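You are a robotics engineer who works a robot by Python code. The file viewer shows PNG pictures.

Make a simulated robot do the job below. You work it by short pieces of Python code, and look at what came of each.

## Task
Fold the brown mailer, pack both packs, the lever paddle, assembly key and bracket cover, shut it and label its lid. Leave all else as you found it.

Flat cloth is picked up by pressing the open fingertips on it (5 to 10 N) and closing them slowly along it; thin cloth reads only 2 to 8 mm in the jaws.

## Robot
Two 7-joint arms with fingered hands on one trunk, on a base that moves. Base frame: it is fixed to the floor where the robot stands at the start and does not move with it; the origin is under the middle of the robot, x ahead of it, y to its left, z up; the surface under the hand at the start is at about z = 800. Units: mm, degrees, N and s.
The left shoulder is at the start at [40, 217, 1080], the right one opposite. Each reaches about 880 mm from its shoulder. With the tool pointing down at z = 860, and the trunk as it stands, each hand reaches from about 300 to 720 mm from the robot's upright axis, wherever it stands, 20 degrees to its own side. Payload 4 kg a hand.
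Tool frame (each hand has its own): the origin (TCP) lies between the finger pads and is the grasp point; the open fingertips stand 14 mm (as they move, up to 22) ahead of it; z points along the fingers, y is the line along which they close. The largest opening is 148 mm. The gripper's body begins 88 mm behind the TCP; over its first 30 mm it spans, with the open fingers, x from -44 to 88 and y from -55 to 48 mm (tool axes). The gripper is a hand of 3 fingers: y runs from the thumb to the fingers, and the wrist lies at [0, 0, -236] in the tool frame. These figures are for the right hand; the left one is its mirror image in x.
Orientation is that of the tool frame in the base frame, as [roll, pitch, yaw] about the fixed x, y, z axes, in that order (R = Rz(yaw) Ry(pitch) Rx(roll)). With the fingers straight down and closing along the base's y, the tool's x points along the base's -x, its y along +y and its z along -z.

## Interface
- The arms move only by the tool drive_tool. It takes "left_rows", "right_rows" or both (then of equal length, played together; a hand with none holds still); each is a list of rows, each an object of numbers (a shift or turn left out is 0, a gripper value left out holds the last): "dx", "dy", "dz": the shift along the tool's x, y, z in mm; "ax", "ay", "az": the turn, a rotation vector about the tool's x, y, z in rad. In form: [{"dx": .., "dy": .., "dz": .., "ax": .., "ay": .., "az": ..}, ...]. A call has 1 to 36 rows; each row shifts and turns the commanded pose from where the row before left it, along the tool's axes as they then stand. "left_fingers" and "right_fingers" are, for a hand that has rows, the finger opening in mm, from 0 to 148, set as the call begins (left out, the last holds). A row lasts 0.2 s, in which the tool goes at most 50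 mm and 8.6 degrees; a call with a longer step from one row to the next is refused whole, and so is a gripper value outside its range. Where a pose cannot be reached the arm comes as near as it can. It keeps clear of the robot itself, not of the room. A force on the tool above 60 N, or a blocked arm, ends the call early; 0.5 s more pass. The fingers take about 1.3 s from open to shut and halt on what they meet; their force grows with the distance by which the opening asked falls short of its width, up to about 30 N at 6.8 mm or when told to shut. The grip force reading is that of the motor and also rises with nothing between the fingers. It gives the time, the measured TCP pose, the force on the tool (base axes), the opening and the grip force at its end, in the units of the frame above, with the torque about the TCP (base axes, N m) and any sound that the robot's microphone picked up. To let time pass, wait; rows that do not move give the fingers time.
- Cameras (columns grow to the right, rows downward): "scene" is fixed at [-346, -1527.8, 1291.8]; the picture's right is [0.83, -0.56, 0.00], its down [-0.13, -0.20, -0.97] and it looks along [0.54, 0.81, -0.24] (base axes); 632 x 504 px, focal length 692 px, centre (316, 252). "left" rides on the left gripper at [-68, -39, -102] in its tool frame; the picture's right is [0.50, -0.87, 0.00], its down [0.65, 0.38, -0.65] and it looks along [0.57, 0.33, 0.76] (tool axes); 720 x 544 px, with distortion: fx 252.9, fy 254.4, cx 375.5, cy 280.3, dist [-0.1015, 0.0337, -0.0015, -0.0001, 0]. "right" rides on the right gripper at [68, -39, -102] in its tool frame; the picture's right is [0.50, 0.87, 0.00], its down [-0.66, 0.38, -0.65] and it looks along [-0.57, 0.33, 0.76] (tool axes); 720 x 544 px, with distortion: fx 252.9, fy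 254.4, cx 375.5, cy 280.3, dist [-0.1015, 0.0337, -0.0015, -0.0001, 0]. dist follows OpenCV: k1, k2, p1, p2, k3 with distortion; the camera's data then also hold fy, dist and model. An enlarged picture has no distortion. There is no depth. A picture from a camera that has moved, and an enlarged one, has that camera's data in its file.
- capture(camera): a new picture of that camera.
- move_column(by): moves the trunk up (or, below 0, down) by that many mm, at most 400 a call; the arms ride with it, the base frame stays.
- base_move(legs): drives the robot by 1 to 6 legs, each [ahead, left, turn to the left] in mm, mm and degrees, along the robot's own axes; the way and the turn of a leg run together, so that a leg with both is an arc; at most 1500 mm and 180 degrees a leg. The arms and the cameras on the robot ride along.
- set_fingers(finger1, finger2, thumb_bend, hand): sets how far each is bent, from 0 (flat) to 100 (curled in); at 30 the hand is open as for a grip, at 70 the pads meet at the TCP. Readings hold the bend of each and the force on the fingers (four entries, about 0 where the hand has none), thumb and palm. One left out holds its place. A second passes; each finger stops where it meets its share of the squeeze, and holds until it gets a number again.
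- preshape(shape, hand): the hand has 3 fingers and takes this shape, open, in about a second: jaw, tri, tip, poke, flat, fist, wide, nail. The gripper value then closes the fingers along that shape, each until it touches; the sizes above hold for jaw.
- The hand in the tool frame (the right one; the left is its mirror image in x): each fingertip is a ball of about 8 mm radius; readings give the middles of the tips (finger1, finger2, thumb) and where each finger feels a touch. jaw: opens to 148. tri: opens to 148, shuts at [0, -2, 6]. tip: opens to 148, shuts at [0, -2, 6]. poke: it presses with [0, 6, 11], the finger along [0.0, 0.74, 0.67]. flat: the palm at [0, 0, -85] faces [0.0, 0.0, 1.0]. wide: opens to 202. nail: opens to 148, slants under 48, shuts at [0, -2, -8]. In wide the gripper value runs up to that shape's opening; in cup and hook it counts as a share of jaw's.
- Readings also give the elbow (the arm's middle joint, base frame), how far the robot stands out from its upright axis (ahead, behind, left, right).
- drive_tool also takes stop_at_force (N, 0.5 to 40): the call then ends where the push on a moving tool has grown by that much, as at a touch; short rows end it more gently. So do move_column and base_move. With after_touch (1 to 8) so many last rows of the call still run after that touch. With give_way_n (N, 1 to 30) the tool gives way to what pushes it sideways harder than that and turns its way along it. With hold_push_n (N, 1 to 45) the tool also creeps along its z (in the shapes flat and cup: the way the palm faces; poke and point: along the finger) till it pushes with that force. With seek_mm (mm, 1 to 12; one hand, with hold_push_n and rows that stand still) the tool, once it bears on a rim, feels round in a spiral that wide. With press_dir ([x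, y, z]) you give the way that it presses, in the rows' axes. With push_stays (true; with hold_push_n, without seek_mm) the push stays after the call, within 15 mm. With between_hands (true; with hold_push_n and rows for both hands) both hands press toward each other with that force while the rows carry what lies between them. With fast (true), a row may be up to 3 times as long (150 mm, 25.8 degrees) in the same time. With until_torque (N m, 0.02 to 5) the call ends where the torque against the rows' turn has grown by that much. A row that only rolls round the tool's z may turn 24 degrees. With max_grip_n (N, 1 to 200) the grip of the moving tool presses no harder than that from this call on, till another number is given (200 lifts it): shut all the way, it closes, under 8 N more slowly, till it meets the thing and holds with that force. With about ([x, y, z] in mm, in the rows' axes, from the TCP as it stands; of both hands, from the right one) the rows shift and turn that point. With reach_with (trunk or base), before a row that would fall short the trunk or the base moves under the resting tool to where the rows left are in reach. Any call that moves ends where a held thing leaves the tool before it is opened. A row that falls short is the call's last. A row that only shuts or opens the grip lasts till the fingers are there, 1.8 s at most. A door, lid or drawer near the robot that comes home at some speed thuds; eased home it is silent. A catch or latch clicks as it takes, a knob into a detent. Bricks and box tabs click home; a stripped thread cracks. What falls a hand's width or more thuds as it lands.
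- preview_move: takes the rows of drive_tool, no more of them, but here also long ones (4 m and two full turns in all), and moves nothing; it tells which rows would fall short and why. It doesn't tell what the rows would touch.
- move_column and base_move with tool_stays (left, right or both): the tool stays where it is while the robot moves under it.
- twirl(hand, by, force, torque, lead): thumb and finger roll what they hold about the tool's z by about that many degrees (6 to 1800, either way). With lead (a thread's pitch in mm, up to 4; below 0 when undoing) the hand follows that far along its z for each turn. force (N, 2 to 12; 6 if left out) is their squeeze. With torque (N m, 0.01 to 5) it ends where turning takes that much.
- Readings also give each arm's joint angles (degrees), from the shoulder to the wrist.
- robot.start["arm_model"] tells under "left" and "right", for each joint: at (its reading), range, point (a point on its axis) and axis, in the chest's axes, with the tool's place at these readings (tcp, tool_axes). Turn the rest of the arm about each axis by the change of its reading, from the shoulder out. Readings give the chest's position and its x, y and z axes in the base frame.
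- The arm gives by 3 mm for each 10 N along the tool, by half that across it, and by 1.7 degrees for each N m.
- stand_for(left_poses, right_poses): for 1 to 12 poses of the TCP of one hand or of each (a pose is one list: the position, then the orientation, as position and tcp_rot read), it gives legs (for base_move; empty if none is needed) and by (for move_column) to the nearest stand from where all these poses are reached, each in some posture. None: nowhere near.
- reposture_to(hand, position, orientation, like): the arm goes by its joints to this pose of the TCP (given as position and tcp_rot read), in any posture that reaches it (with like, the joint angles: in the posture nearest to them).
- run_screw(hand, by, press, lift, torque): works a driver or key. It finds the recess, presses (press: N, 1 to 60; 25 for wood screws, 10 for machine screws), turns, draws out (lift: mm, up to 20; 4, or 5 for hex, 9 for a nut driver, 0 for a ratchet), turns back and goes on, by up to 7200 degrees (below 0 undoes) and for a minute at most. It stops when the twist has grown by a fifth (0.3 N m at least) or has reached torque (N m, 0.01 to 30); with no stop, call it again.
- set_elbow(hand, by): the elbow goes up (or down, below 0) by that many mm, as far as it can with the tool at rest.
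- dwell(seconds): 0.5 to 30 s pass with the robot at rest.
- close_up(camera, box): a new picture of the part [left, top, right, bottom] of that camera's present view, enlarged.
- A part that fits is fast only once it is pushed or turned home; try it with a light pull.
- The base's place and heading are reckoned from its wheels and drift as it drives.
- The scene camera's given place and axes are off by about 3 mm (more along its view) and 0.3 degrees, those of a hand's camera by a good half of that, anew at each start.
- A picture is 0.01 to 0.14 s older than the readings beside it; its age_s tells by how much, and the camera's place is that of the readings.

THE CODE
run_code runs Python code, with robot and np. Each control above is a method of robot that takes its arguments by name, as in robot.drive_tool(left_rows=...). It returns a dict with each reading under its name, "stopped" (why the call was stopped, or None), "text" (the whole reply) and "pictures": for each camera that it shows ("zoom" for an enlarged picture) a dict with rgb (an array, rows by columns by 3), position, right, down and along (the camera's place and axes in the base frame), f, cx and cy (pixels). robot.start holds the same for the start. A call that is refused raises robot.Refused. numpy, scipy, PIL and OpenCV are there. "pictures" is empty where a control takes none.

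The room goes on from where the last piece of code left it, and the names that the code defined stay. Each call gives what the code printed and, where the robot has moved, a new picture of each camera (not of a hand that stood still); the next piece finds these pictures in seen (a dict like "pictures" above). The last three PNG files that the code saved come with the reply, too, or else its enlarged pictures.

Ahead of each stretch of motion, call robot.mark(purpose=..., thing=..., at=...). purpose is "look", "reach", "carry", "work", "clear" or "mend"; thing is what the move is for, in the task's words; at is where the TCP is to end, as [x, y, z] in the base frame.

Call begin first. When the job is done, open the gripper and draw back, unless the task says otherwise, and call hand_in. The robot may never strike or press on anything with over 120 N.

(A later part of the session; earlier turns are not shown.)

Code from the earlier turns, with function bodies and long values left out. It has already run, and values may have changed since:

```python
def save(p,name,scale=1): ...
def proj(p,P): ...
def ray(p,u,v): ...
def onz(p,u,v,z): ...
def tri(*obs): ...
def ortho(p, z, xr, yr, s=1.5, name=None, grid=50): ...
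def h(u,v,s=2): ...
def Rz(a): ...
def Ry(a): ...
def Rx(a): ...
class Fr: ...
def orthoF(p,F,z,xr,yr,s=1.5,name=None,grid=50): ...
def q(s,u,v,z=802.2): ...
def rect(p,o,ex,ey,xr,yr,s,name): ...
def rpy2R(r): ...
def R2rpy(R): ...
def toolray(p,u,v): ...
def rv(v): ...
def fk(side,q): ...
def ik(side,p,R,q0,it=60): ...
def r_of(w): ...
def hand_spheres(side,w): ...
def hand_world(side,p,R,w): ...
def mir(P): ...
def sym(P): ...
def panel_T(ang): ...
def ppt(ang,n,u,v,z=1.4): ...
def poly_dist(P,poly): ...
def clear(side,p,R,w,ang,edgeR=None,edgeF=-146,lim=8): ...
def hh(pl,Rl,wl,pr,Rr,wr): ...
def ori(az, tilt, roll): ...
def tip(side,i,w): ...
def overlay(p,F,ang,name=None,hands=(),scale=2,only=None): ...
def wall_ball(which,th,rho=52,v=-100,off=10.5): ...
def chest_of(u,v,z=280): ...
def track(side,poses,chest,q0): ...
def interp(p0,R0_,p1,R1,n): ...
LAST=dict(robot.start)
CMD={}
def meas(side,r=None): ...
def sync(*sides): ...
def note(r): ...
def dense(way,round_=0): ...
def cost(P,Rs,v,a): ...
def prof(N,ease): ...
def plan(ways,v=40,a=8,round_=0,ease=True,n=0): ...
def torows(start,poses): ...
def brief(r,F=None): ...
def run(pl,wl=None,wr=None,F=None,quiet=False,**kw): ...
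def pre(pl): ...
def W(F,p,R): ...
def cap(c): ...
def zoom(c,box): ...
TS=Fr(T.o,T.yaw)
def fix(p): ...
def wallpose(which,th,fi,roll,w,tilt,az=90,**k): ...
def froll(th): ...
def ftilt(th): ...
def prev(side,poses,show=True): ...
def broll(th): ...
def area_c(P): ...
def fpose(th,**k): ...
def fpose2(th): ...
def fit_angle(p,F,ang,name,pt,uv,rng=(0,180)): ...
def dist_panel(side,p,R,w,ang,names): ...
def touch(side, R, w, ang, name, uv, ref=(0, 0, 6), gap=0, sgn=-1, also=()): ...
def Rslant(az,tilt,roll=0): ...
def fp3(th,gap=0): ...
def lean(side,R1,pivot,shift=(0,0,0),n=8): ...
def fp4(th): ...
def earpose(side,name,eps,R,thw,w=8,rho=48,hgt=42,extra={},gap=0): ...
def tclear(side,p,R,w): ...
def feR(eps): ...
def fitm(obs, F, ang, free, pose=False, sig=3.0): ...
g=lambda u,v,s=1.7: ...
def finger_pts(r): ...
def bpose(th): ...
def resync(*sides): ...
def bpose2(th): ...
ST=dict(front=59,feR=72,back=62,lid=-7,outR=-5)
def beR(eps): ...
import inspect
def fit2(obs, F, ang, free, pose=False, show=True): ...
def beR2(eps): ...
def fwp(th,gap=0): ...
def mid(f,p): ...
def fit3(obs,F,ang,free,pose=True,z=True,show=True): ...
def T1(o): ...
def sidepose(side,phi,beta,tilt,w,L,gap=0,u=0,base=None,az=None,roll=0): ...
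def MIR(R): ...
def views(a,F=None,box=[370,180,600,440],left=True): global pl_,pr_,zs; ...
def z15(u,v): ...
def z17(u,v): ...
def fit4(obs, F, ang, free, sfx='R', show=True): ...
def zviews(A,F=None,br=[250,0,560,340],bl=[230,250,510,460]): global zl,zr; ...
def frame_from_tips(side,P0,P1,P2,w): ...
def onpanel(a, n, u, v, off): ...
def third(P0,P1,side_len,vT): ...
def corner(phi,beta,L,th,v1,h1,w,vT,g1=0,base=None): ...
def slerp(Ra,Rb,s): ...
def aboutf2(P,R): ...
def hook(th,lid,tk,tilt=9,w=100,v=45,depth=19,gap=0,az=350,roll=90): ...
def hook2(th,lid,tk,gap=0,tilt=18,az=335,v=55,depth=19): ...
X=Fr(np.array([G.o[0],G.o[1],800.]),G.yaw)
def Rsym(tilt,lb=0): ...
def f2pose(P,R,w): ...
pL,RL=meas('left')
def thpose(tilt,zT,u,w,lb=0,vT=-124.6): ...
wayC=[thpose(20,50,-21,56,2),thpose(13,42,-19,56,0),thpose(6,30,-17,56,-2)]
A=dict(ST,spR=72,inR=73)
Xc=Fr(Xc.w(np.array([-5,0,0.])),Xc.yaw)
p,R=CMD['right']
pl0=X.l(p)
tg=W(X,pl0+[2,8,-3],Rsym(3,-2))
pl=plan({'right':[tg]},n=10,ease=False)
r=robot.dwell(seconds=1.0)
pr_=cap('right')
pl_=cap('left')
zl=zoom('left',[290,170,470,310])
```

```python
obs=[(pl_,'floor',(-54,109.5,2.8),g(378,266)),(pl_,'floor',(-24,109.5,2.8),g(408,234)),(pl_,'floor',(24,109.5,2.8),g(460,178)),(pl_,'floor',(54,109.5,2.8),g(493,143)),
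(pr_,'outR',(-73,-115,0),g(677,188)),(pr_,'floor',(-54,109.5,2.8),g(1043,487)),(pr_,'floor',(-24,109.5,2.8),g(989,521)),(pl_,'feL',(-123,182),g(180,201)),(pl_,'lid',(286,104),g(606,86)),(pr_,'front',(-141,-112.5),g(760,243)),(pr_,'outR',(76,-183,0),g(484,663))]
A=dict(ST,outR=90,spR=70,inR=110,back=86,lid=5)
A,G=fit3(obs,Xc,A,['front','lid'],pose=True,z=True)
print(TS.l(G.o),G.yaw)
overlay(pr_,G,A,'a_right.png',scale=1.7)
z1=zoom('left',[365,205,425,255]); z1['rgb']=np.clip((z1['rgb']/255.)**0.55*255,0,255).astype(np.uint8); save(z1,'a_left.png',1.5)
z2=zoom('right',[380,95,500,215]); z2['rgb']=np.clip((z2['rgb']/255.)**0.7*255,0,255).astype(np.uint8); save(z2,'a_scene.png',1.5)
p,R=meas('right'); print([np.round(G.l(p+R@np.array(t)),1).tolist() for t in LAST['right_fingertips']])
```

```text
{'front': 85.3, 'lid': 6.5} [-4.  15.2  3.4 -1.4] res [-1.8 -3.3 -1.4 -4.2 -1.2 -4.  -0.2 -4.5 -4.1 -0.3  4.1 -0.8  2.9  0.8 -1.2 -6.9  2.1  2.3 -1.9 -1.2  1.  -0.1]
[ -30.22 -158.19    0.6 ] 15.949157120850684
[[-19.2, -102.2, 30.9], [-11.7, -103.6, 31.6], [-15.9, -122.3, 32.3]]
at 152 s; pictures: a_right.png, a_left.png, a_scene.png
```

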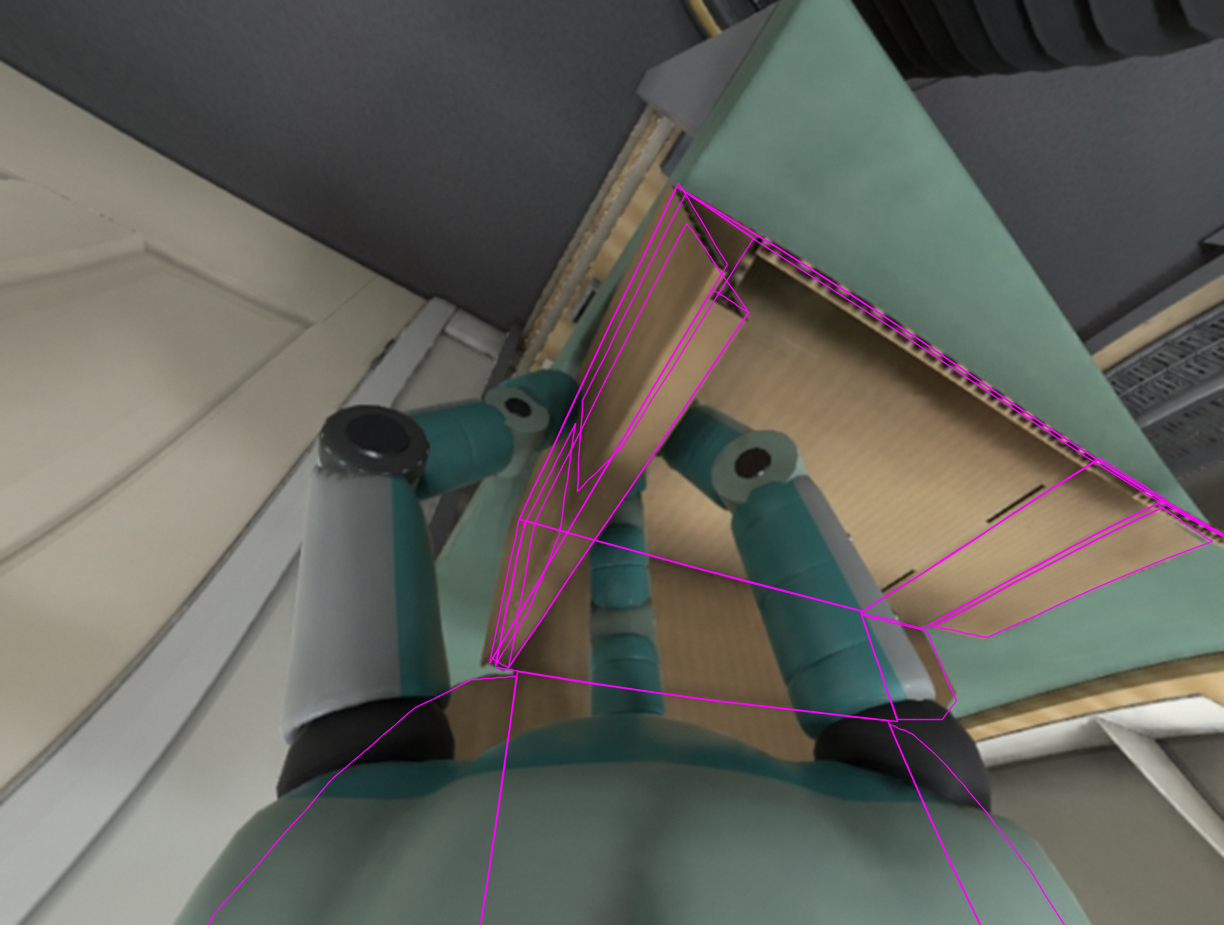

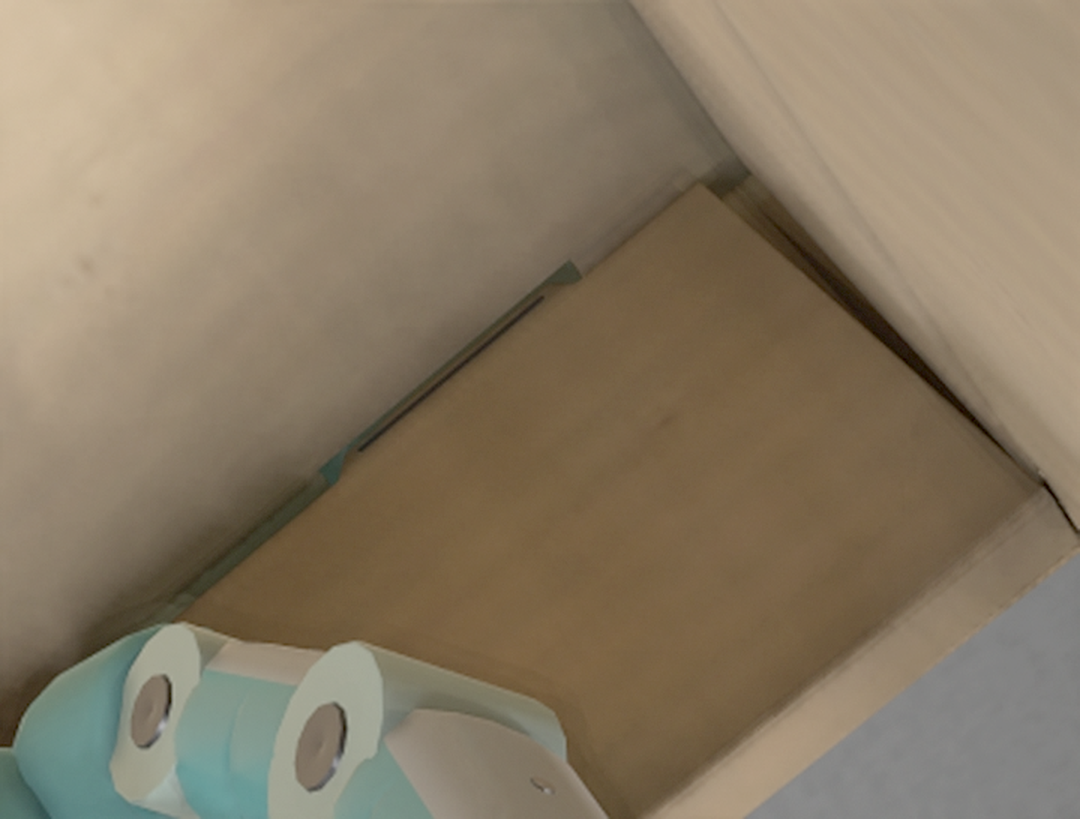

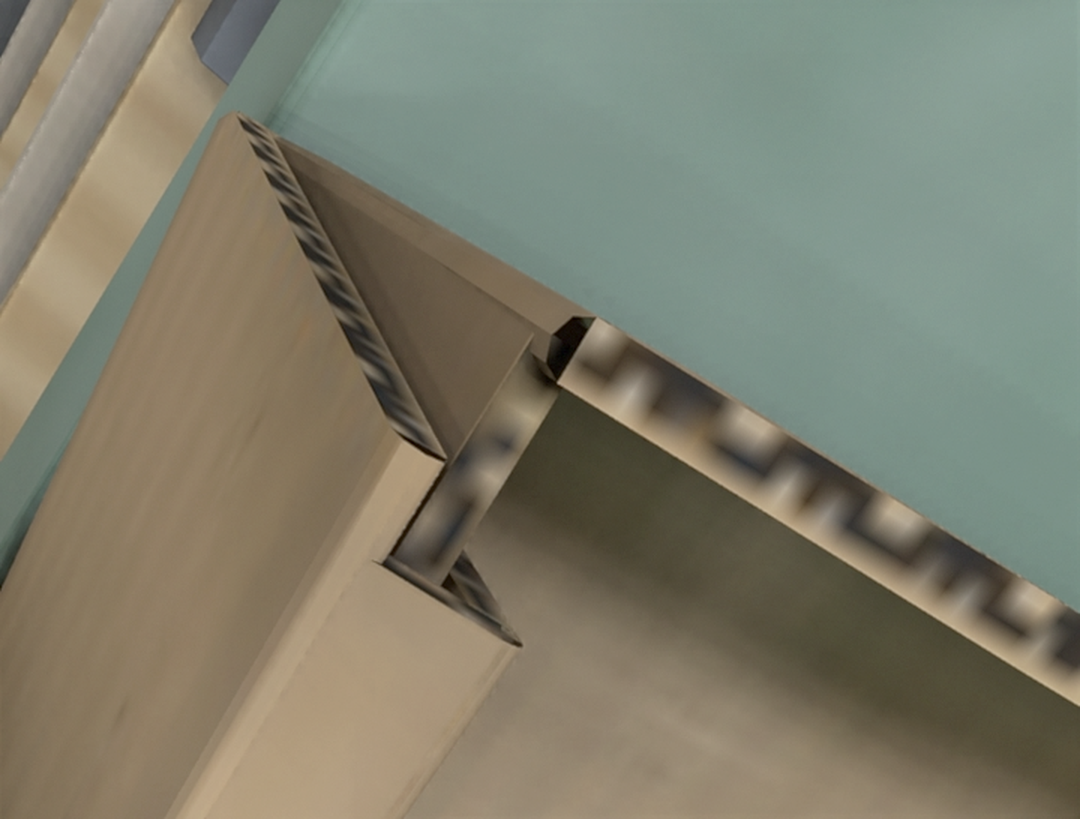

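```python
Xc=G; X=Fr(np.array([G.o[0],G.o[1],800.]),G.yaw); ST.update(outR=90,spR=70,inR=110,front=85,back=86,lid=6.5)
sync('right'); p,R=CMD['right']
pl=plan({'right':[(p+[0,0,-10],R)]},n=6,ease=False)
robot.mark(purpose='work', thing='press the right side wall down till its tabs click', at=[float(x) for x in p+[0,0,-4]])
r=run(pl,F=X); print('F box',X.R.T@np.array(LAST['right_ft_force']),LAST['right_fingertips']); print([l for l in r['text'].split('\n') if 'sound' in l or 'click' in l])
z1=zoom('left',[365,205,425,255]); z1['rgb']=np.clip((z1['rgb']/255.)**0.55*255,0,255).astype(np.uint8); save(z1,'a_left.png',1.5)
z2=zoom('right',[380,95,500,215]); z2['rgb']=np.clip((z2['rgb']/255.)**0.7*255,0,255).astype(np.uint8); save(z2,'a_scene.png',1.5)
```

```text
t 153.0 stopped: None
  left pos [ 548.  -495.7 1038.1] box [ 21.65  37.49 238.1 ] err [-0.62  0.27 -0.28] 0.3 F [0.5, -1.0, -1.0] T [0.02, 0.02, -0.02] w 120.1 g 0.0 ff [0.0, 0.1, 0.1, 0.0, 0.4, 0.0]
  right pos [ 552.2 -633.3  832.7] box [-12.12 -95.97  32.7 ] err [2.3 1.  5.5] 0.3 F [-3.6, -1.5, 14.1] T [-0.18, -0.03, -0.04] w 17.9 g 30.0 ff [0.0, 0.0, 0.1, 0.1, 21.9, 0.0]
  | left_touch: [-, -, [1.2, -62.0, -21.9]]
  | right_touch: [-, -, [-0.3, -21.3, 3.1]]
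  | right joints allow a turn about the tool's z of: [70.0, -310.0]
  | heard: click, click
F box [-3.87 -0.45 14.1 ] [[4.4, -6.5, 5.2], [-3.9, -6.4, 4.7], [-0.1, -26.2, 2.9]]
['heard: click, click']
at 153 s; pictures: scene, right, a_left.png, a_scene.png
```

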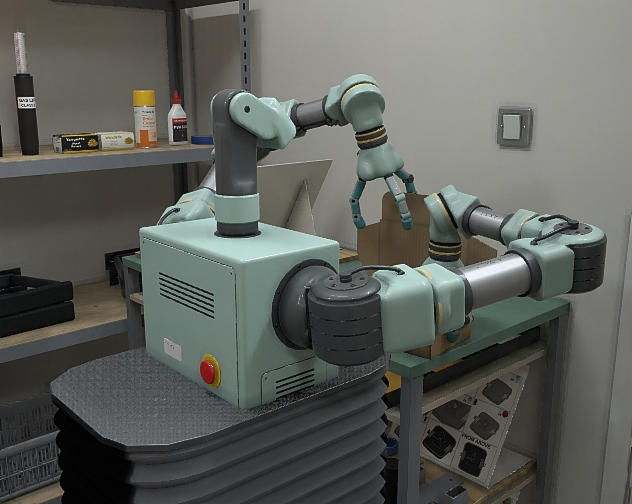

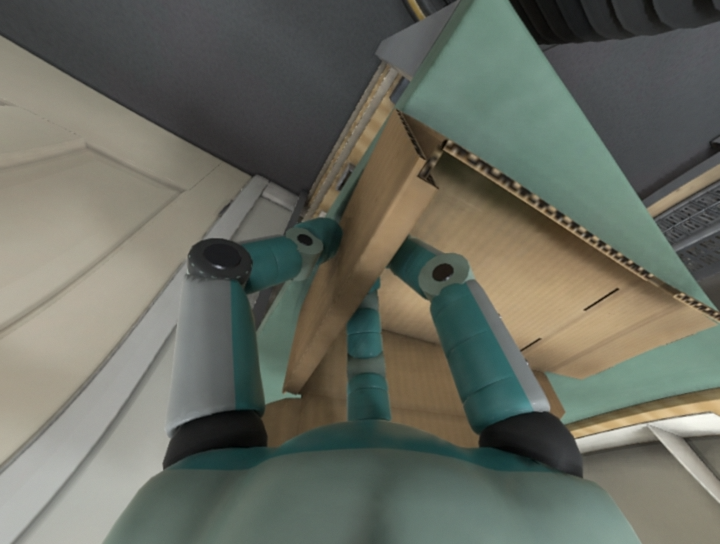

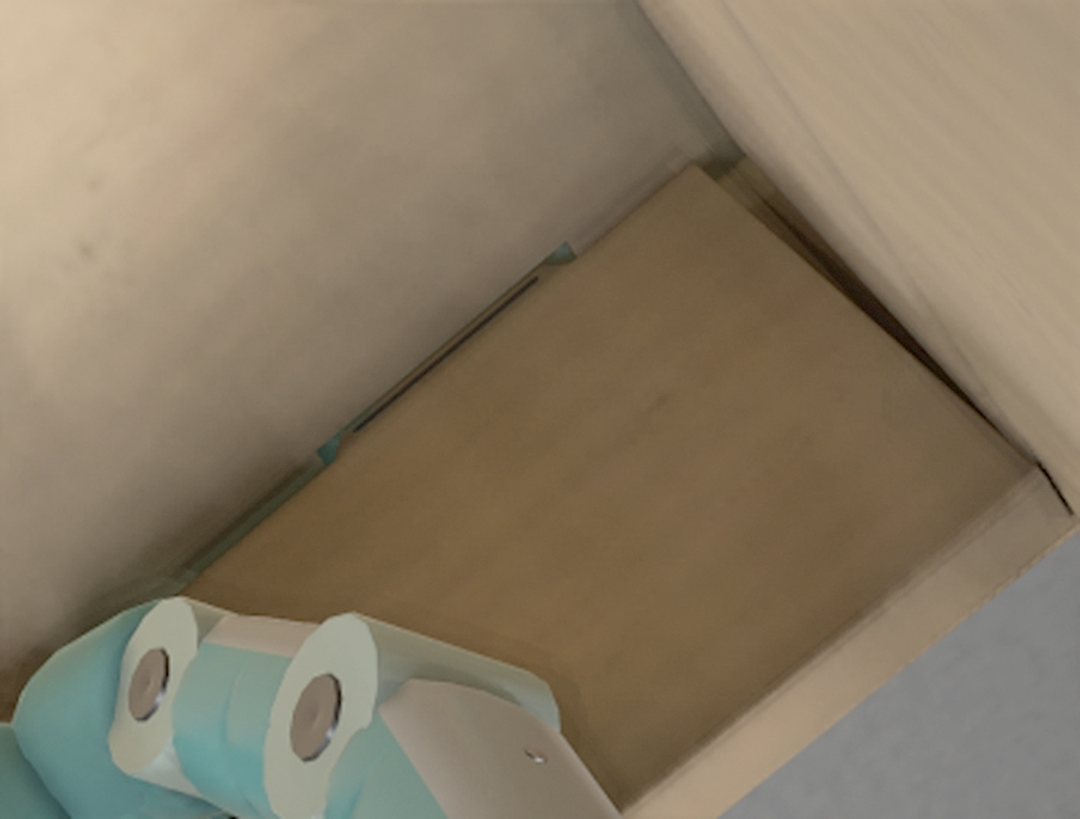

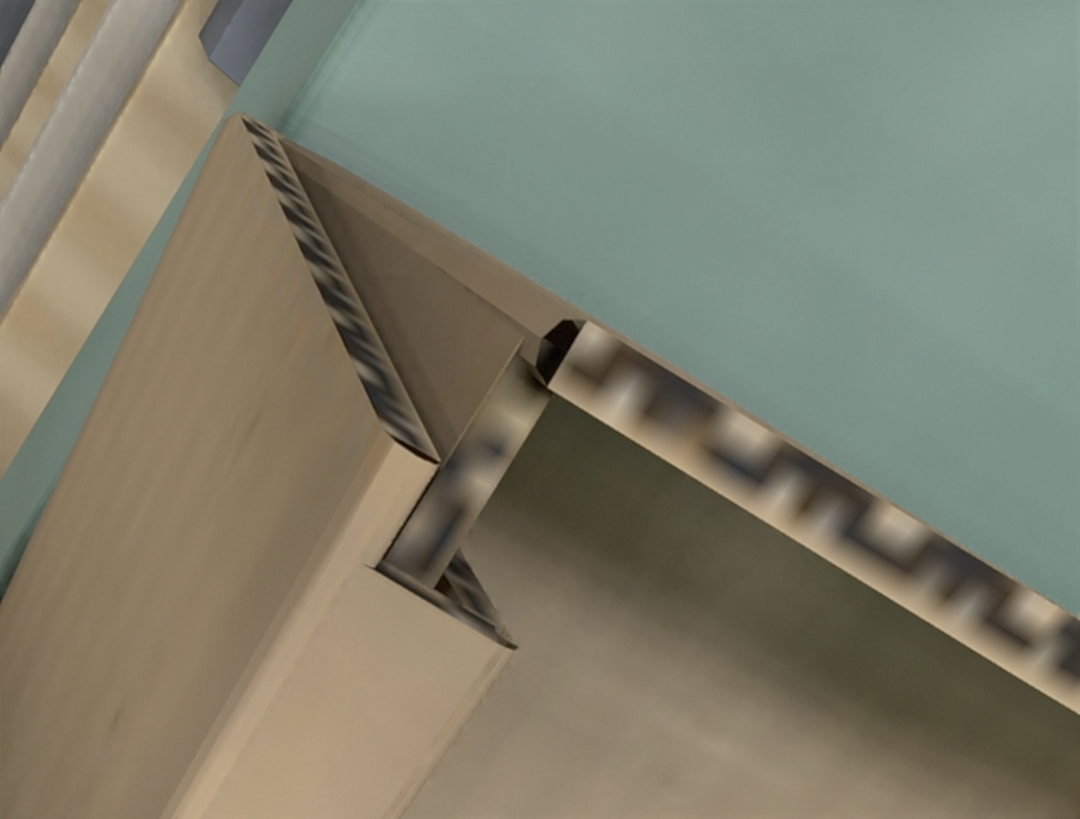

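```python
X=Fr(X.w(np.array([1.5,0.5,0])),X.yaw); Xc=Fr(X.o+[0,0,1],X.yaw)
ST.update(outR=90,spR=80,inR=100,front=84,back=84,lid=-3,feR=90,beR=90)
sync('left'); pm,Rm=meas('left'); pm=X.l(pm); Rm=X.R.T@Rm
RE=ori(270,55,120); print([np.round(RE@tip('left',i,148)).tolist() for i in range(3)])
way=[(pm+[12,8,36],Rm),(pm+[0,70,40],slerp(Rm,RE,.3)),(np.array([0,178,200.]),slerp(Rm,RE,.75)),(np.array([0,190,108.]),RE)]
pl=plan({'left':[W(X,*q) for q in way]},v=38,a=8,round_=25); pre(pl)
pR,RR=meas('right')
q=np.array(LAST['left_joint angles'])
for pp,Rr in pl['left']:
    print(np.round(X.l(pp)),clear('left',X.l(pp),X.R.T@Rr,120,ST,lim=14),clear('left',X.l(pp),X.R.T@Rr,120,dict(ST,back=86,lid=6.5),lim=8),hh(pp,Rr,120,pR,RR,18),'wrist T',np.round(TS.l(pp-236*Rr[:,2])))
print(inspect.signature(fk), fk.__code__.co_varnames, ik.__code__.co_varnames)
o=fk('left',q); print([np.round(x,1) if not isinstance(x,list) else np.round(x) for x in o]); print(LAST['left_elbow'])
```

```text
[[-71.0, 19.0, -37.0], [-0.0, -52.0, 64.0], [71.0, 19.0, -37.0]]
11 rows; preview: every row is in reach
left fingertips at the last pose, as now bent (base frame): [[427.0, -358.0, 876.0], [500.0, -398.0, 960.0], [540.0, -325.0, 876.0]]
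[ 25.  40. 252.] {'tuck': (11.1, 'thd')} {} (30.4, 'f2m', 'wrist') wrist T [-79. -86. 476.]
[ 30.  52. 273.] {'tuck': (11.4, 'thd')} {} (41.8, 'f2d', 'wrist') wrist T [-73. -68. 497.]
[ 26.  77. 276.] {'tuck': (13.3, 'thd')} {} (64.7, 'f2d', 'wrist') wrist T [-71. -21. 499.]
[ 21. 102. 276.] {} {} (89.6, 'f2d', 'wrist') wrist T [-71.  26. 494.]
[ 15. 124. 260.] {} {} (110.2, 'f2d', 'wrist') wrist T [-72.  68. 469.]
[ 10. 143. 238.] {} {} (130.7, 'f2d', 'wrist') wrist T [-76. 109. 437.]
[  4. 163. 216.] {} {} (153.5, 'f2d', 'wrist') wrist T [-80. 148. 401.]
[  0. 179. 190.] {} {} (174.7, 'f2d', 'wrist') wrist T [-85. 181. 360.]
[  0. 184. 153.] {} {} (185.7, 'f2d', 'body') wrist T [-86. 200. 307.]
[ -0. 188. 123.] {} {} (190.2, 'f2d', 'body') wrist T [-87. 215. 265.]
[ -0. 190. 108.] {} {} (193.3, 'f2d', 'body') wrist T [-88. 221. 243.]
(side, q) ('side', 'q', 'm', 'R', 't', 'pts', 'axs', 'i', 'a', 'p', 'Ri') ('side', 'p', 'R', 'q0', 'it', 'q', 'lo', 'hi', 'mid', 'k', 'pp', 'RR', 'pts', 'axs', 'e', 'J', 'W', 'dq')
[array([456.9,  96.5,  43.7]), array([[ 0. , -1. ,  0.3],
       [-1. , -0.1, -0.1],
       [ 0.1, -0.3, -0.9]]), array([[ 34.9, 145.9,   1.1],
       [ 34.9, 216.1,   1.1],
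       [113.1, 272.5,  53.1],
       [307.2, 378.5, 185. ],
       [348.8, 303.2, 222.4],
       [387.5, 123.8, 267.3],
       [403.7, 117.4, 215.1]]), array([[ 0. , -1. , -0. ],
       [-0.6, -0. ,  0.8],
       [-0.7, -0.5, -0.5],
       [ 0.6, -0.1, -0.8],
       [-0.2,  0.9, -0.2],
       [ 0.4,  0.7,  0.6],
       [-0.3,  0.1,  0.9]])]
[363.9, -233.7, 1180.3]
at 153 s; pictures: scene
```

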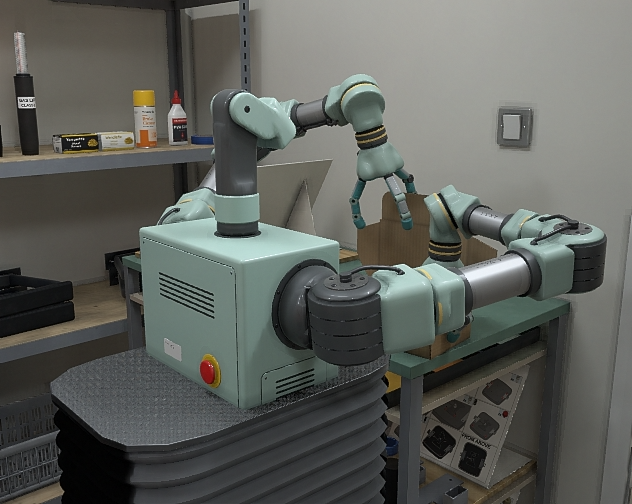

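```python
def chestRT():
    return np.array(LAST['chest axes']).T, np.array(LAST['chest position'],float)
def armpath(side,poses,q=None):
    Rc_,pc_=chestRT(); q=np.array(LAST[side+'_joint angles'],float) if q is None else q; out=[]
    for p,R in poses:
        o=ik(side,Rc_.T@(p-pc_),Rc_.T@R,q); q=np.array(o[0] if isinstance(o,tuple) else o)
        pts=fk(side,q)[2]; out.append((q.copy(),np.array([pc_+Rc_@x for x in pts]),p))
    return out
# easel in T frame
EAS=np.array([[u,587+ (u+77)*0.05+(448-587-(u+77)*0.033)*s,18+259*s] for u in np.linspace(-77,225,16) for s in np.linspace(0,1,14)]+[[u,v,20] for u in np.linspace(-77,225,16) for v in (385,430,480)]+[[u,385+105*s,20+180*s] for u in (-30,20,130,180) for s in np.linspace(0,1,8)])
def easel_clear(pts,p,T_=None):
    T_=T_ or TS
    P=[T_.l(x) for x in list(pts[2:])+[p]]; best=1e9
    for a,b in zip(P[:-1],P[1:]):
        for s in np.linspace(0,1,8):
            best=min(best,np.linalg.norm(EAS-(a+(b-a)*s),axis=1).min())
    return round(best-55)
test=pl['left']+[W(X,[0,131,62],RE),W(X,[0,80,62],RE),W(X,[0,200,120],ori(270,58,150)),W(X,[0,285,60],ori(270,62,180)),W(X,[0,230,60],ori(270,62,180))]
for q_,pts,p in armpath('left',test): print(np.round(TS.l(p)),'elb',np.round(TS.l(pts[3])),'j6',np.round(TS.l(pts[5])),easel_clear(pts,p),np.round(q_))
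```

```text
[ -11. -114.  252.] elb [-173.  161.  387.] j6 [-78. -86. 476.] 267 [ 124.   31.  -86.  100. -109.  115.   37.]
[  -7. -101.  273.] elb [-181.  168.  394.] j6 [-72. -68. 497.] 266 [ 126.   32.  -86.   96. -107.  117.   33.]
[-15. -77. 276.] elb [-191.  199.  376.] j6 [-70. -22. 498.] 236 [ 124.   38.  -83.   96. -104.  116.   35.]
[-24. -53. 276.] elb [-203.  229.  354.] j6 [-71.  25. 493.] 209 [ 122.   43.  -80.   97. -100.  115.   37.]
[-33. -33. 260.] elb [-215.  259.  323.] j6 [-72.  68. 469.] 184 [117.  50. -76. 100. -96. 112.  41.]
[-41. -14. 238.] elb [-233.  286.  289.] j6 [-75. 109. 436.] 169 [111.  56. -73. 104. -92. 107.  45.]
[-50.   4. 216.] elb [-258.  310.  258.] j6 [-80. 148. 401.] 155 [105.  63. -70. 106. -87. 102.  47.]
[-56.  19. 190.] elb [-285.  329.  231.] j6 [-85. 181. 359.] 145 [ 97.  68. -68. 108. -81.  95.  48.]
[-57.  24. 153.] elb [-307.  340.  209.] j6 [-86. 200. 307.] 145 [ 89.  73. -68. 110. -75.  86.  48.]
[-58.  28. 123.] elb [-324.  346.  196.] j6 [-87. 214. 265.] 146 [ 83.  76. -69. 111. -70.  79.  47.]
[-58.  30. 108.] elb [-331.  348.  190.] j6 [-88. 221. 243.] 147 [ 80.  77. -69. 111. -67.  75.  46.]
[-49. -28.  62.] elb [-298.  335.  172.] j6 [-79. 163. 197.] 172 [ 76.  71. -73. 116. -72.  62.  55.]
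[-41. -78.  62.] elb [-261.  316.  168.] j6 [-71. 112. 197.] 170 [ 77.  64. -74. 118. -77.  57.  67.]
[-60.  40. 120.] elb [-341.  351.  193.] j6 [-91. 238. 245.] 139 [ 81.  78. -71. 109. -63.  76.  72.]
[-73. 124.  60.] elb [-383.  361.  188.] j6 [-105.  330.  171.] 90 [ 72.  85. -76.  98. -54.  82.  74.]
[-65.  70.  60.] elb [-364.  357.  183.] j6 [-97. 275. 171.] 129 [ 73.  82. -76. 105. -54.  72.  84.]
at 153 s; pictures: none, as the robot has not moved
```

```python
robot.mark(purpose='reach', thing='both left ears of the mailer', at=[float(x) for x in X.w(np.array([0,131,62.]))])
r=run(pl,F=X)
if not r['stopped']:
    r=robot.preshape(shape='wide',hand='left'); note(r); brief(r,X); print(LAST['left_fingertips'],LAST['left_bend'],LAST['left_elbow'])
views(ST,Xc,box=[350,150,600,420])
```

```text
t 156.4 stopped: None
  left pos [ 488.2 -355.9  906. ] box [  1.07 187.84 106.  ] err [ 1.62 -1.79 -2.  ] 0.3 F [0.2, -0.7, 0.4] T [0.0, 0.01, 0.01] w 120.1 g 0.1 ff [0.0, 0.1, 0.0, 0.0, 0.1, 0.1]
  right pos [ 552.3 -633.2  832.2] box [-13.5 -96.4  32.2] err [2.4 1.1 5. ] 0.4 F [-1.6, -2.0, 13.4] T [-0.17, -0.06, -0.02] w 17.7 g 30.0 ff [0.0, 0.0, 0.0, 0.1, 22.9, 0.1]
  | right_touch: [-, -, [0.5, -21.5, 3.2]]
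  | left joints allow a turn about the tool's z of: [220.0, -120.0]
t 157.3 stopped: None
  left pos [ 488.2 -355.9  906.1] box [  1.07 187.84 106.1 ] err [ 1.62 -1.79 -1.9 ] 0.3 F [-0.5, 0.2, -0.6] T [0.01, 0.01, 0.01] w 200.8 g 0.2 ff [0.0, 0.0, 0.0, 0.1, 0.0, 0.1]
  right pos [ 552.3 -633.1  832.2] box [-13.47 -96.31  32.2 ] err [2.4 1.2 5. ] 0.4 F [-1.3, -3.2, 14.8] T [-0.17, -0.01, -0.06] w 17.7 g 30.2 ff [0.1, 0.0, 0.0, 0.0, 23.0, 0.1]
  | right_touch: [-, -, [-0.1, -21.2, 3.0]]
[[-93.9, 54.7, -11.2], [94.7, 55.1, -11.2], [0.3, -107.8, -14.4]] [6.0, 6.0, 0.0] [177.1, -71.4, 988.5]
at 157 s; pictures: scene, left, a_right.png, a_left.png, a_scene.png
```

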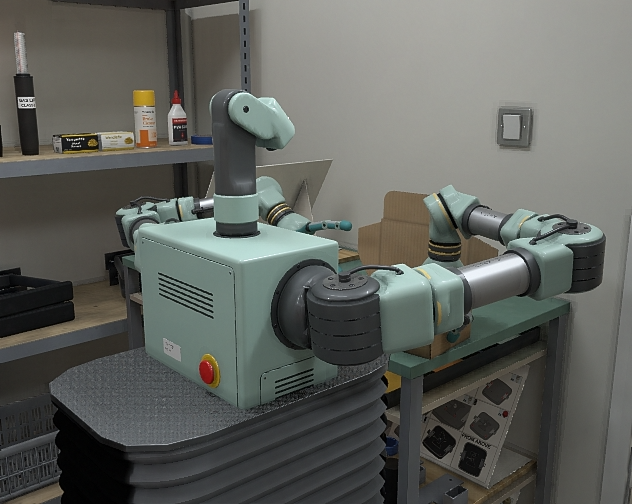

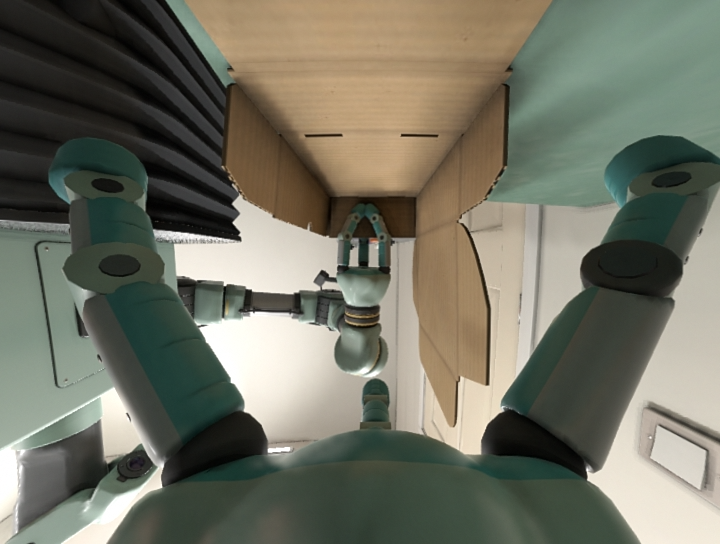

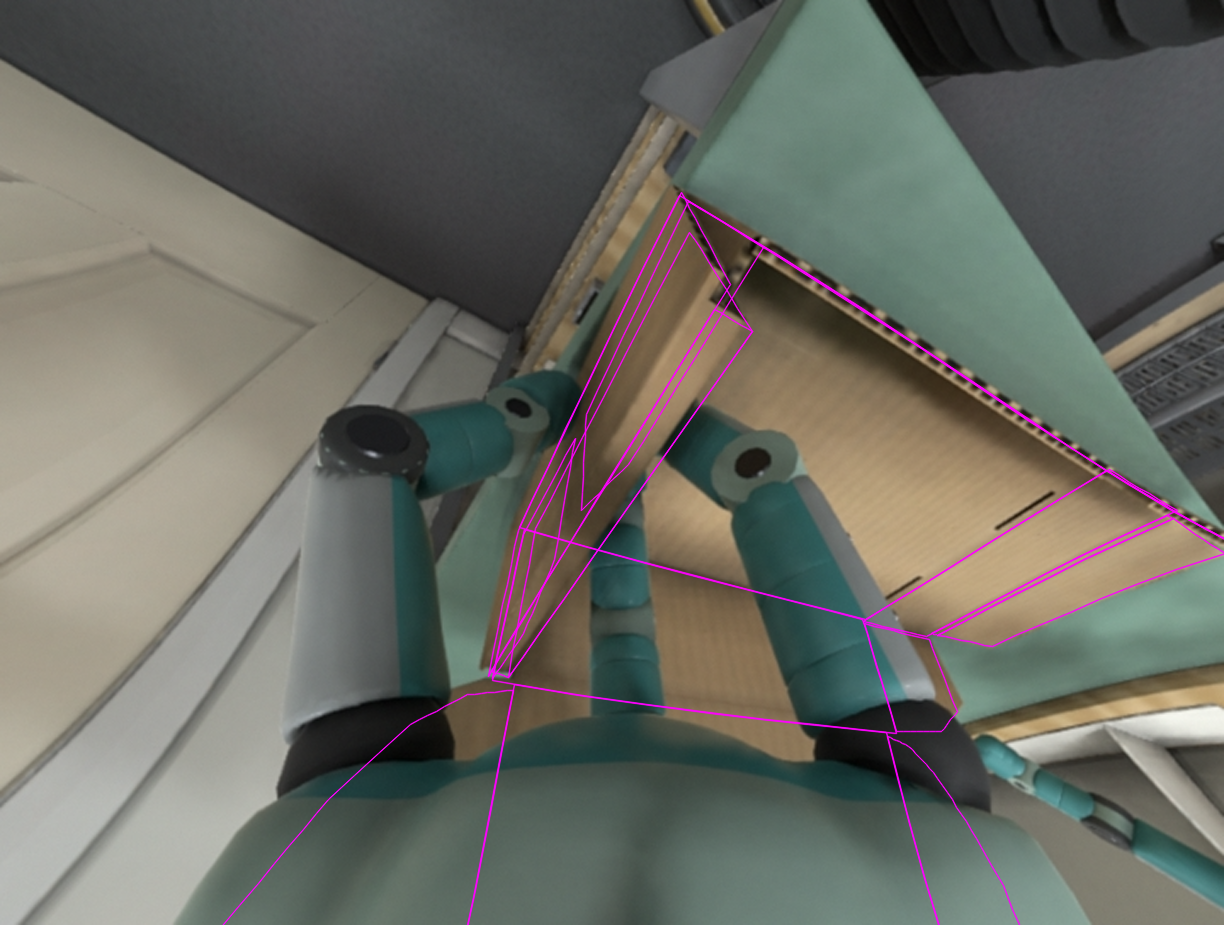

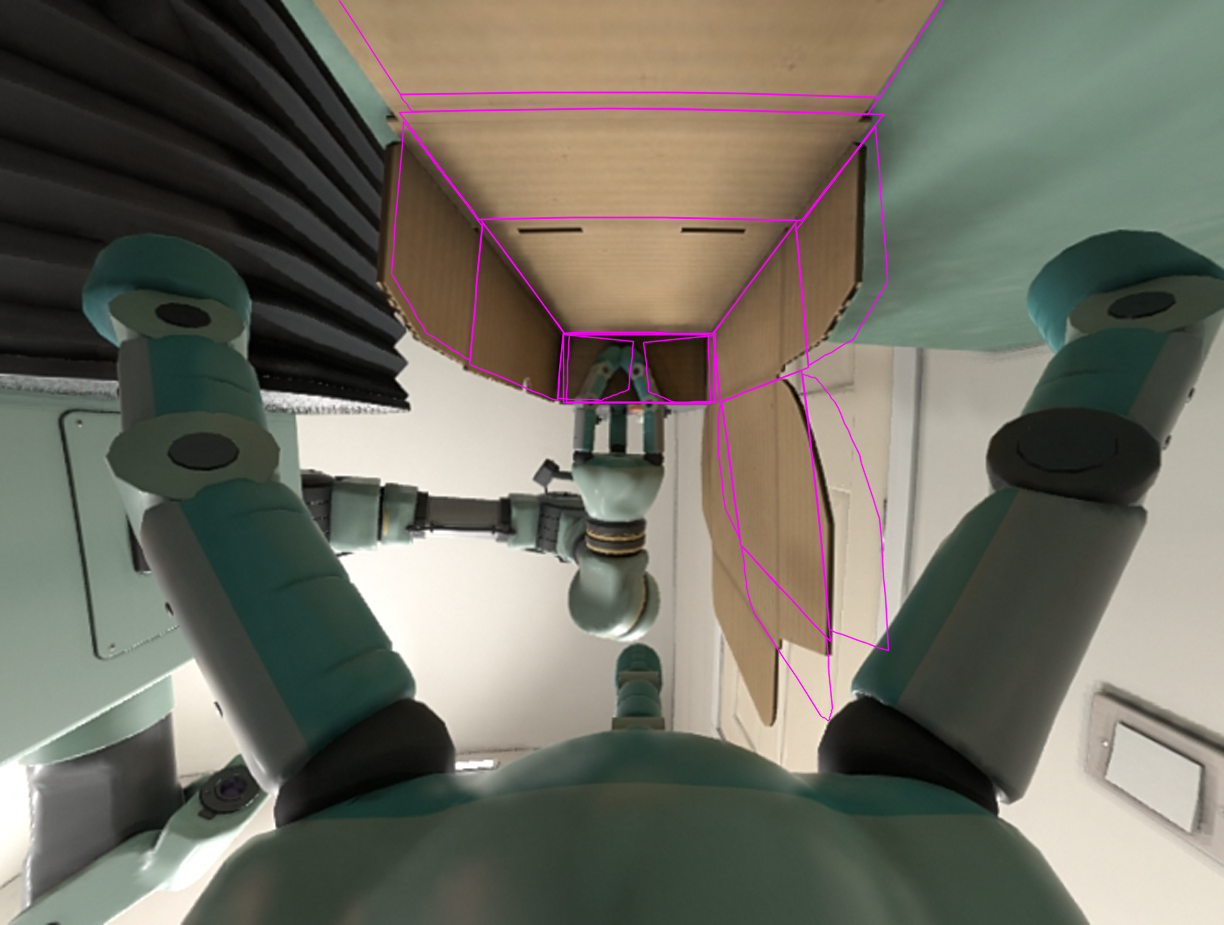

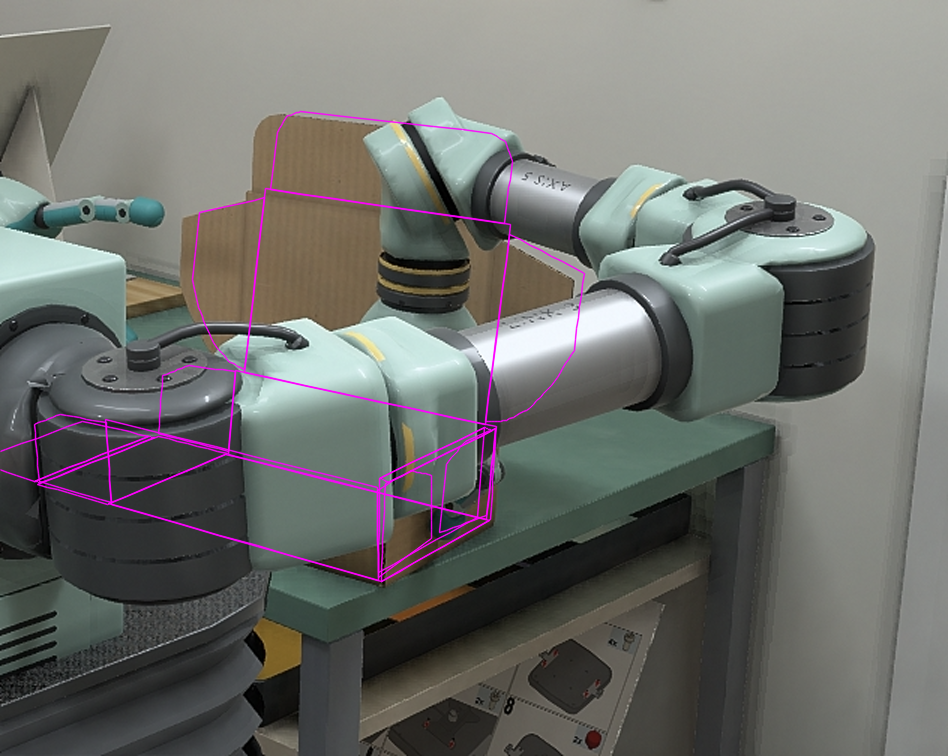

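```python
obs=[(pl_,'floor',(-54,109.5,2.8),g(518,230)),(pl_,'floor',(-24,109.5,2.8),g(583,229)),(pl_,'floor',(24,109.5,2.8),g(681,229)),(pl_,'floor',(54,109.5,2.8),g(745,231)),
(pl_,'feL',(-123,182),g(381,282)),(pl_,'beL',(125,182),g(860,284)),(pl_,'dustL',(260,163),g(830,654)),(pl_,'outL',(-71,189.5,2.8),g(397,116)),(pl_,'outL',(71,189.5,2.8),g(857,117)),
(pl_,'floor',(-72.6,-107,2.8),g(563,334)),(pl_,'floor',(72.6,-107,2.8),g(708,334)),
(pr_,'outR',(-73,-115,0),g(678,190)),(pr_,'floor',(-54,109.5,2.8),g(1053,493)),(pr_,'floor',(-24,109.5,2.8),g(996,528)),(pr_,'front',(-141,-112.5),g(757,242))]
obs=[o for i,o in enumerate(obs) if i not in (7,8)]
A,G=fit3(obs,Xc,ST,['front','back','lid'],pose=True,z=True)
print(TS.l(G.o),G.yaw)
overlay(pl_,G,A,'a_left.png',scale=1.7)
z1=zoom('left',[200,40,320,130]); save(z1,'a_right.png',1.5)
# ear bottom corner by ray/plane
for n,px in [('feL',g(392,143)),('feL',g(386,150)),('beL',g(858,143)),('beL',g(864,150))]:
    o,dv=ray(pl_,*px); Rp_,tp_=panel_T(A)[n]; oo=Rp_.T@(G.l(o)-tp_); dd=Rp_.T@(G.R.T@dv); t=(1.4-oo[2])/dd[2]; print(n,np.round(oo+t*dd,1))
```

```text
{'front': 84.7, 'back': 89.6, 'lid': -2.2} [-2.1 -1.4  0.5  0.7] res [ 1.5 -0.  -0.4 -0.1  1.  -0.2 -0.  -0.8  2.6 -2.4 -0.1 -0.1  0.1  1.8 -0.1 -0.4  2.  -0.3 -6.1 -0.7  5.8 -0.5  4.7  0.8  0.4 -0.2]
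[ -30.68 -159.22    1.7 ] 16.454220715718165
Traceback (most recent call last):
  File "code108", line 12, in <module>
    o,dv=ray(pl_,*px); Rp_,tp_=panel_T(A)[n]; oo=Rp_.T@(G.l(o)-tp_); dd=Rp_.T@(G.R.T@dv); t=(1.4-oo[2])/dd[2]; print(n,np.round(oo+t*dd,1))
    ^^^^
ValueError: too many values to unpack (expected 2)
at 157 s; pictures: a_left.png, a_right.png
```

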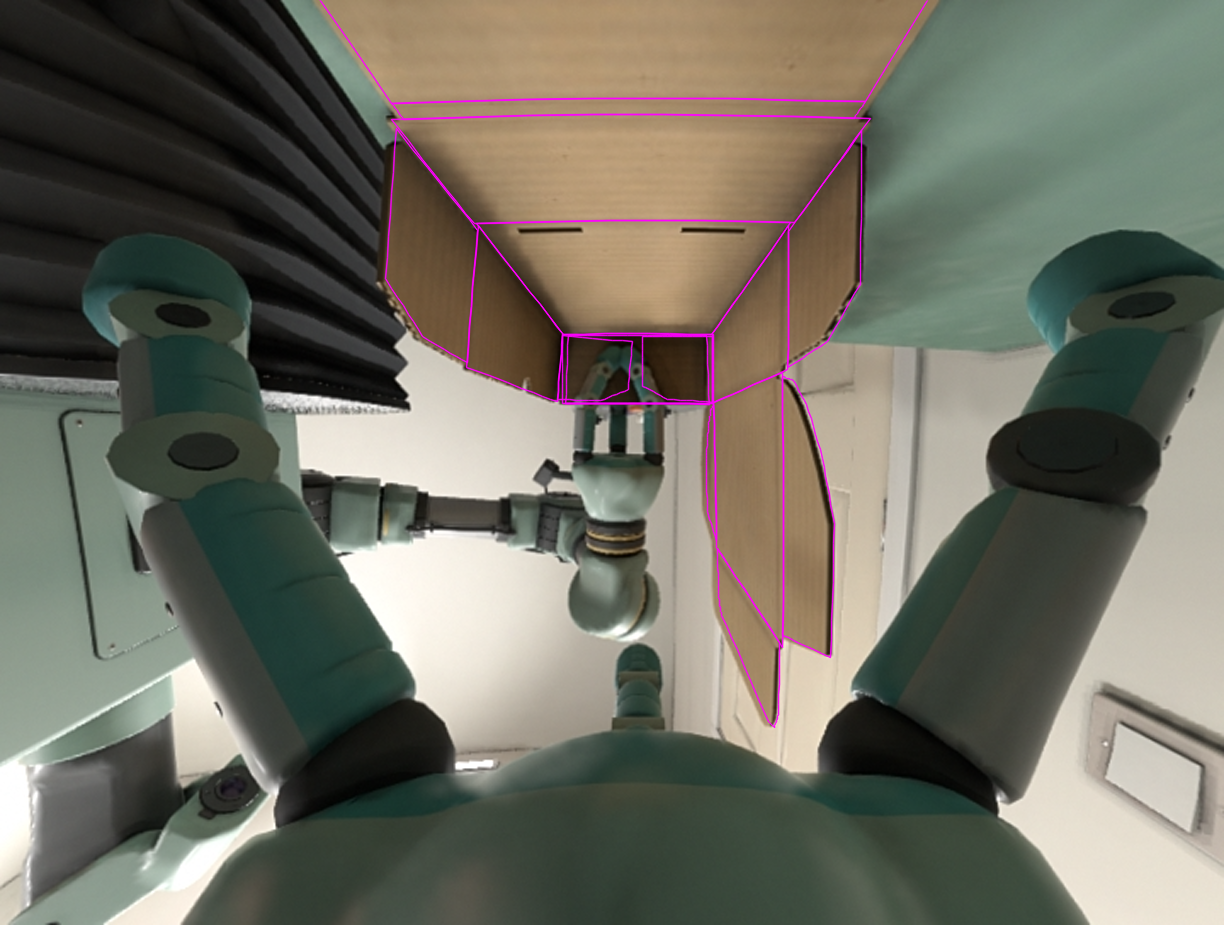

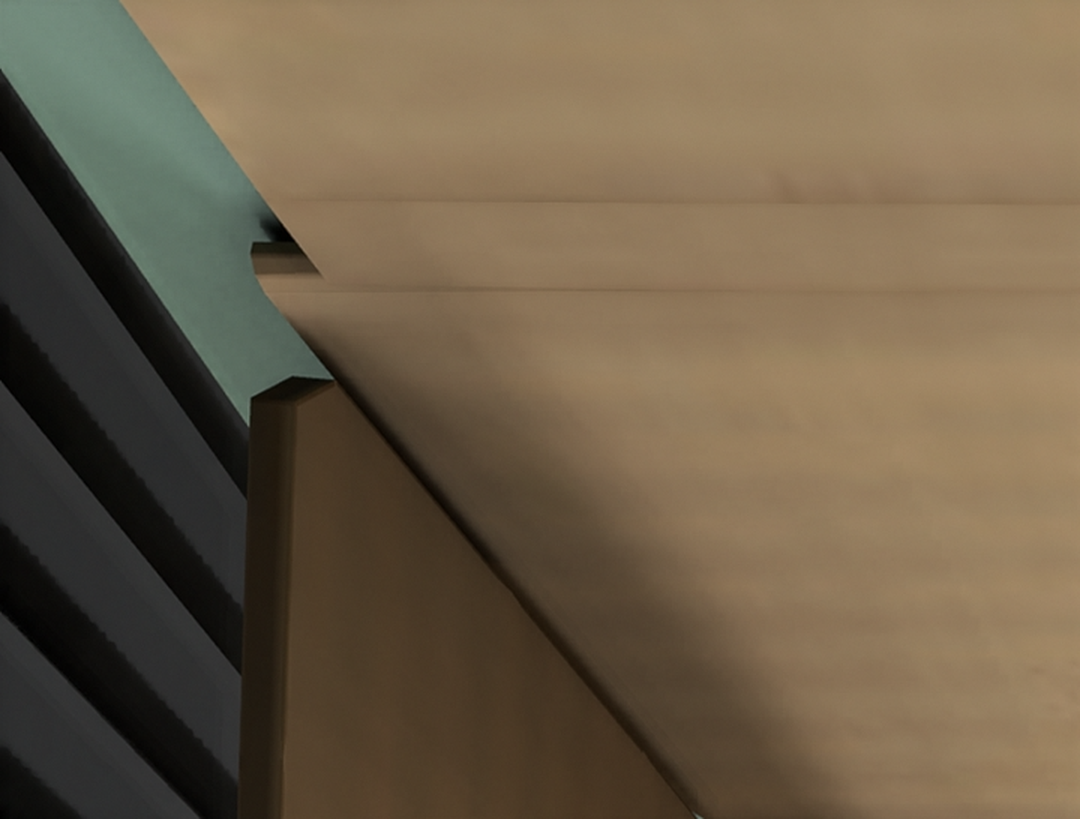

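```python
Xc=G; X=Fr(np.array([G.o[0],G.o[1],800.]),G.yaw); ST.update(front=84.7,back=89.5,lid=-2)
sync('left')
pl=plan({'left':[W(X,[-1,126,65],RE)]},v=24,a=7); pre(pl)
robot.mark(purpose='reach', thing='both left ears of the mailer', at=[float(x) for x in pl['left'][-1][0]])
r=run(pl,F=X)
if not r['stopped']:
    robot.mark(purpose='work', thing='fold both left ears in', at=[float(x) for x in X.w(np.array([-1,73,60.]))])
    pl=plan({'left':[W(X,[-1,128,60],RE)]},n=7,ease=False)
    r=run(pl,wl=50,F=X); print(LAST['left_fingertips'],LAST['left_bend'])
```

```text
5 rows; preview: every row is in reach
left fingertips at the last pose, as now bent (base frame): [[398.0, -406.0, 828.0], [515.0, -470.0, 963.0], [578.0, -352.0, 830.0]]
t 158.9 stopped: None
  left pos [ 500.2 -419.8  868. ] box [ -1.75 124.57  68.  ] err [-0.31 -1.59  3.  ] 0.1 F [-1.0, 0.8, 1.2] T [0.09, 0.04, 0.02] w 201.3 g 0.1 ff [0.9, 0.0, 0.0, 0.0, 0.9, 0.0]
  right pos [ 552.3 -633.1  832.2] box [-12.2  -94.76  32.2 ] err [2.4 1.2 5. ] 0.4 F [-2.1, -2.7, 13.1] T [-0.18, -0.01, 0.0] w 17.7 g 30.0 ff [0.0, 0.0, 0.0, 0.0, 23.1, 0.0]
  | left_touch: [[-74.6, 36.5, -39.4], -, [-2.9, -87.3, -38.3]]
  | right_touch: [-, -, [0.0, -20.8, 2.8]]
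  | left joints allow a turn about the tool's z of: [230.0, -110.0]
t 160.9 stopped: None
  left pos [ 499.2 -415.4  861. ] box [ -1.46 129.07  61.  ] err [-0.74  0.9   1.  ] 0.4 F [-0.4, -0.1, 0.3] T [0.03, 0.05, -0.01] w 170.2 g 0.1 ff [0.1, 0.0, 0.0, 0.1, 0.0, 0.0]
  right pos [ 552.4 -633.1  832.2] box [-12.1  -94.78  32.2 ] err [2.5 1.2 5. ] 0.4 F [-2.6, -2.3, 13.7] T [-0.16, 0.02, -0.05] w 17.7 g 30.5 ff [0.0, 0.0, 0.0, 0.0, 23.0, 0.0]
  | right_touch: [-, -, [0.7, -21.0, 2.6]]
  | left joints allow a turn about the tool's z of: [230.0, -110.0]
[[-95.9, 54.7, -12.8], [40.8, 23.0, 5.6], [0.1, -109.0, -13.7]] [4.0, 50.0, 0.0]
at 161 s; pictures: scene, left
```

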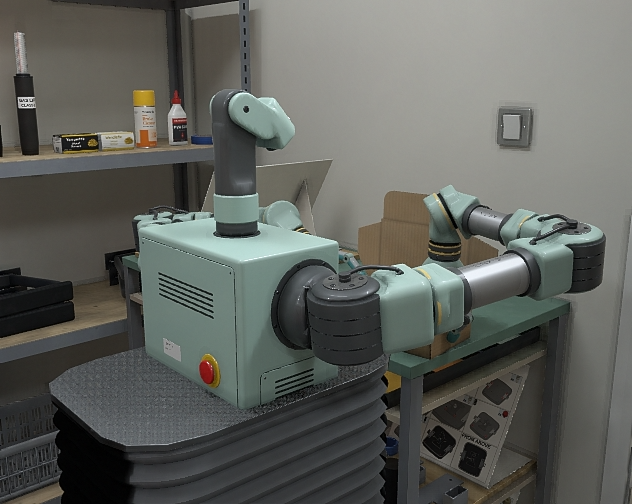

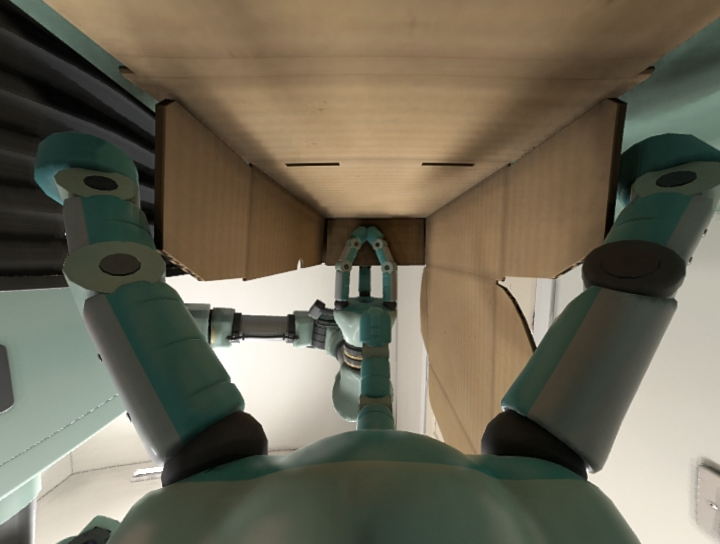

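```python
r=robot.capture(camera='left'); print({k:v for k,v in r.items() if k not in('pictures','text')}); print(r['text'][:600]); save(r['pictures']['left'],'a_left.png',1.2)
```

```text
{'stopped': None, 'taken': ''}
taken
at 161 s; pictures: a_left.png
```

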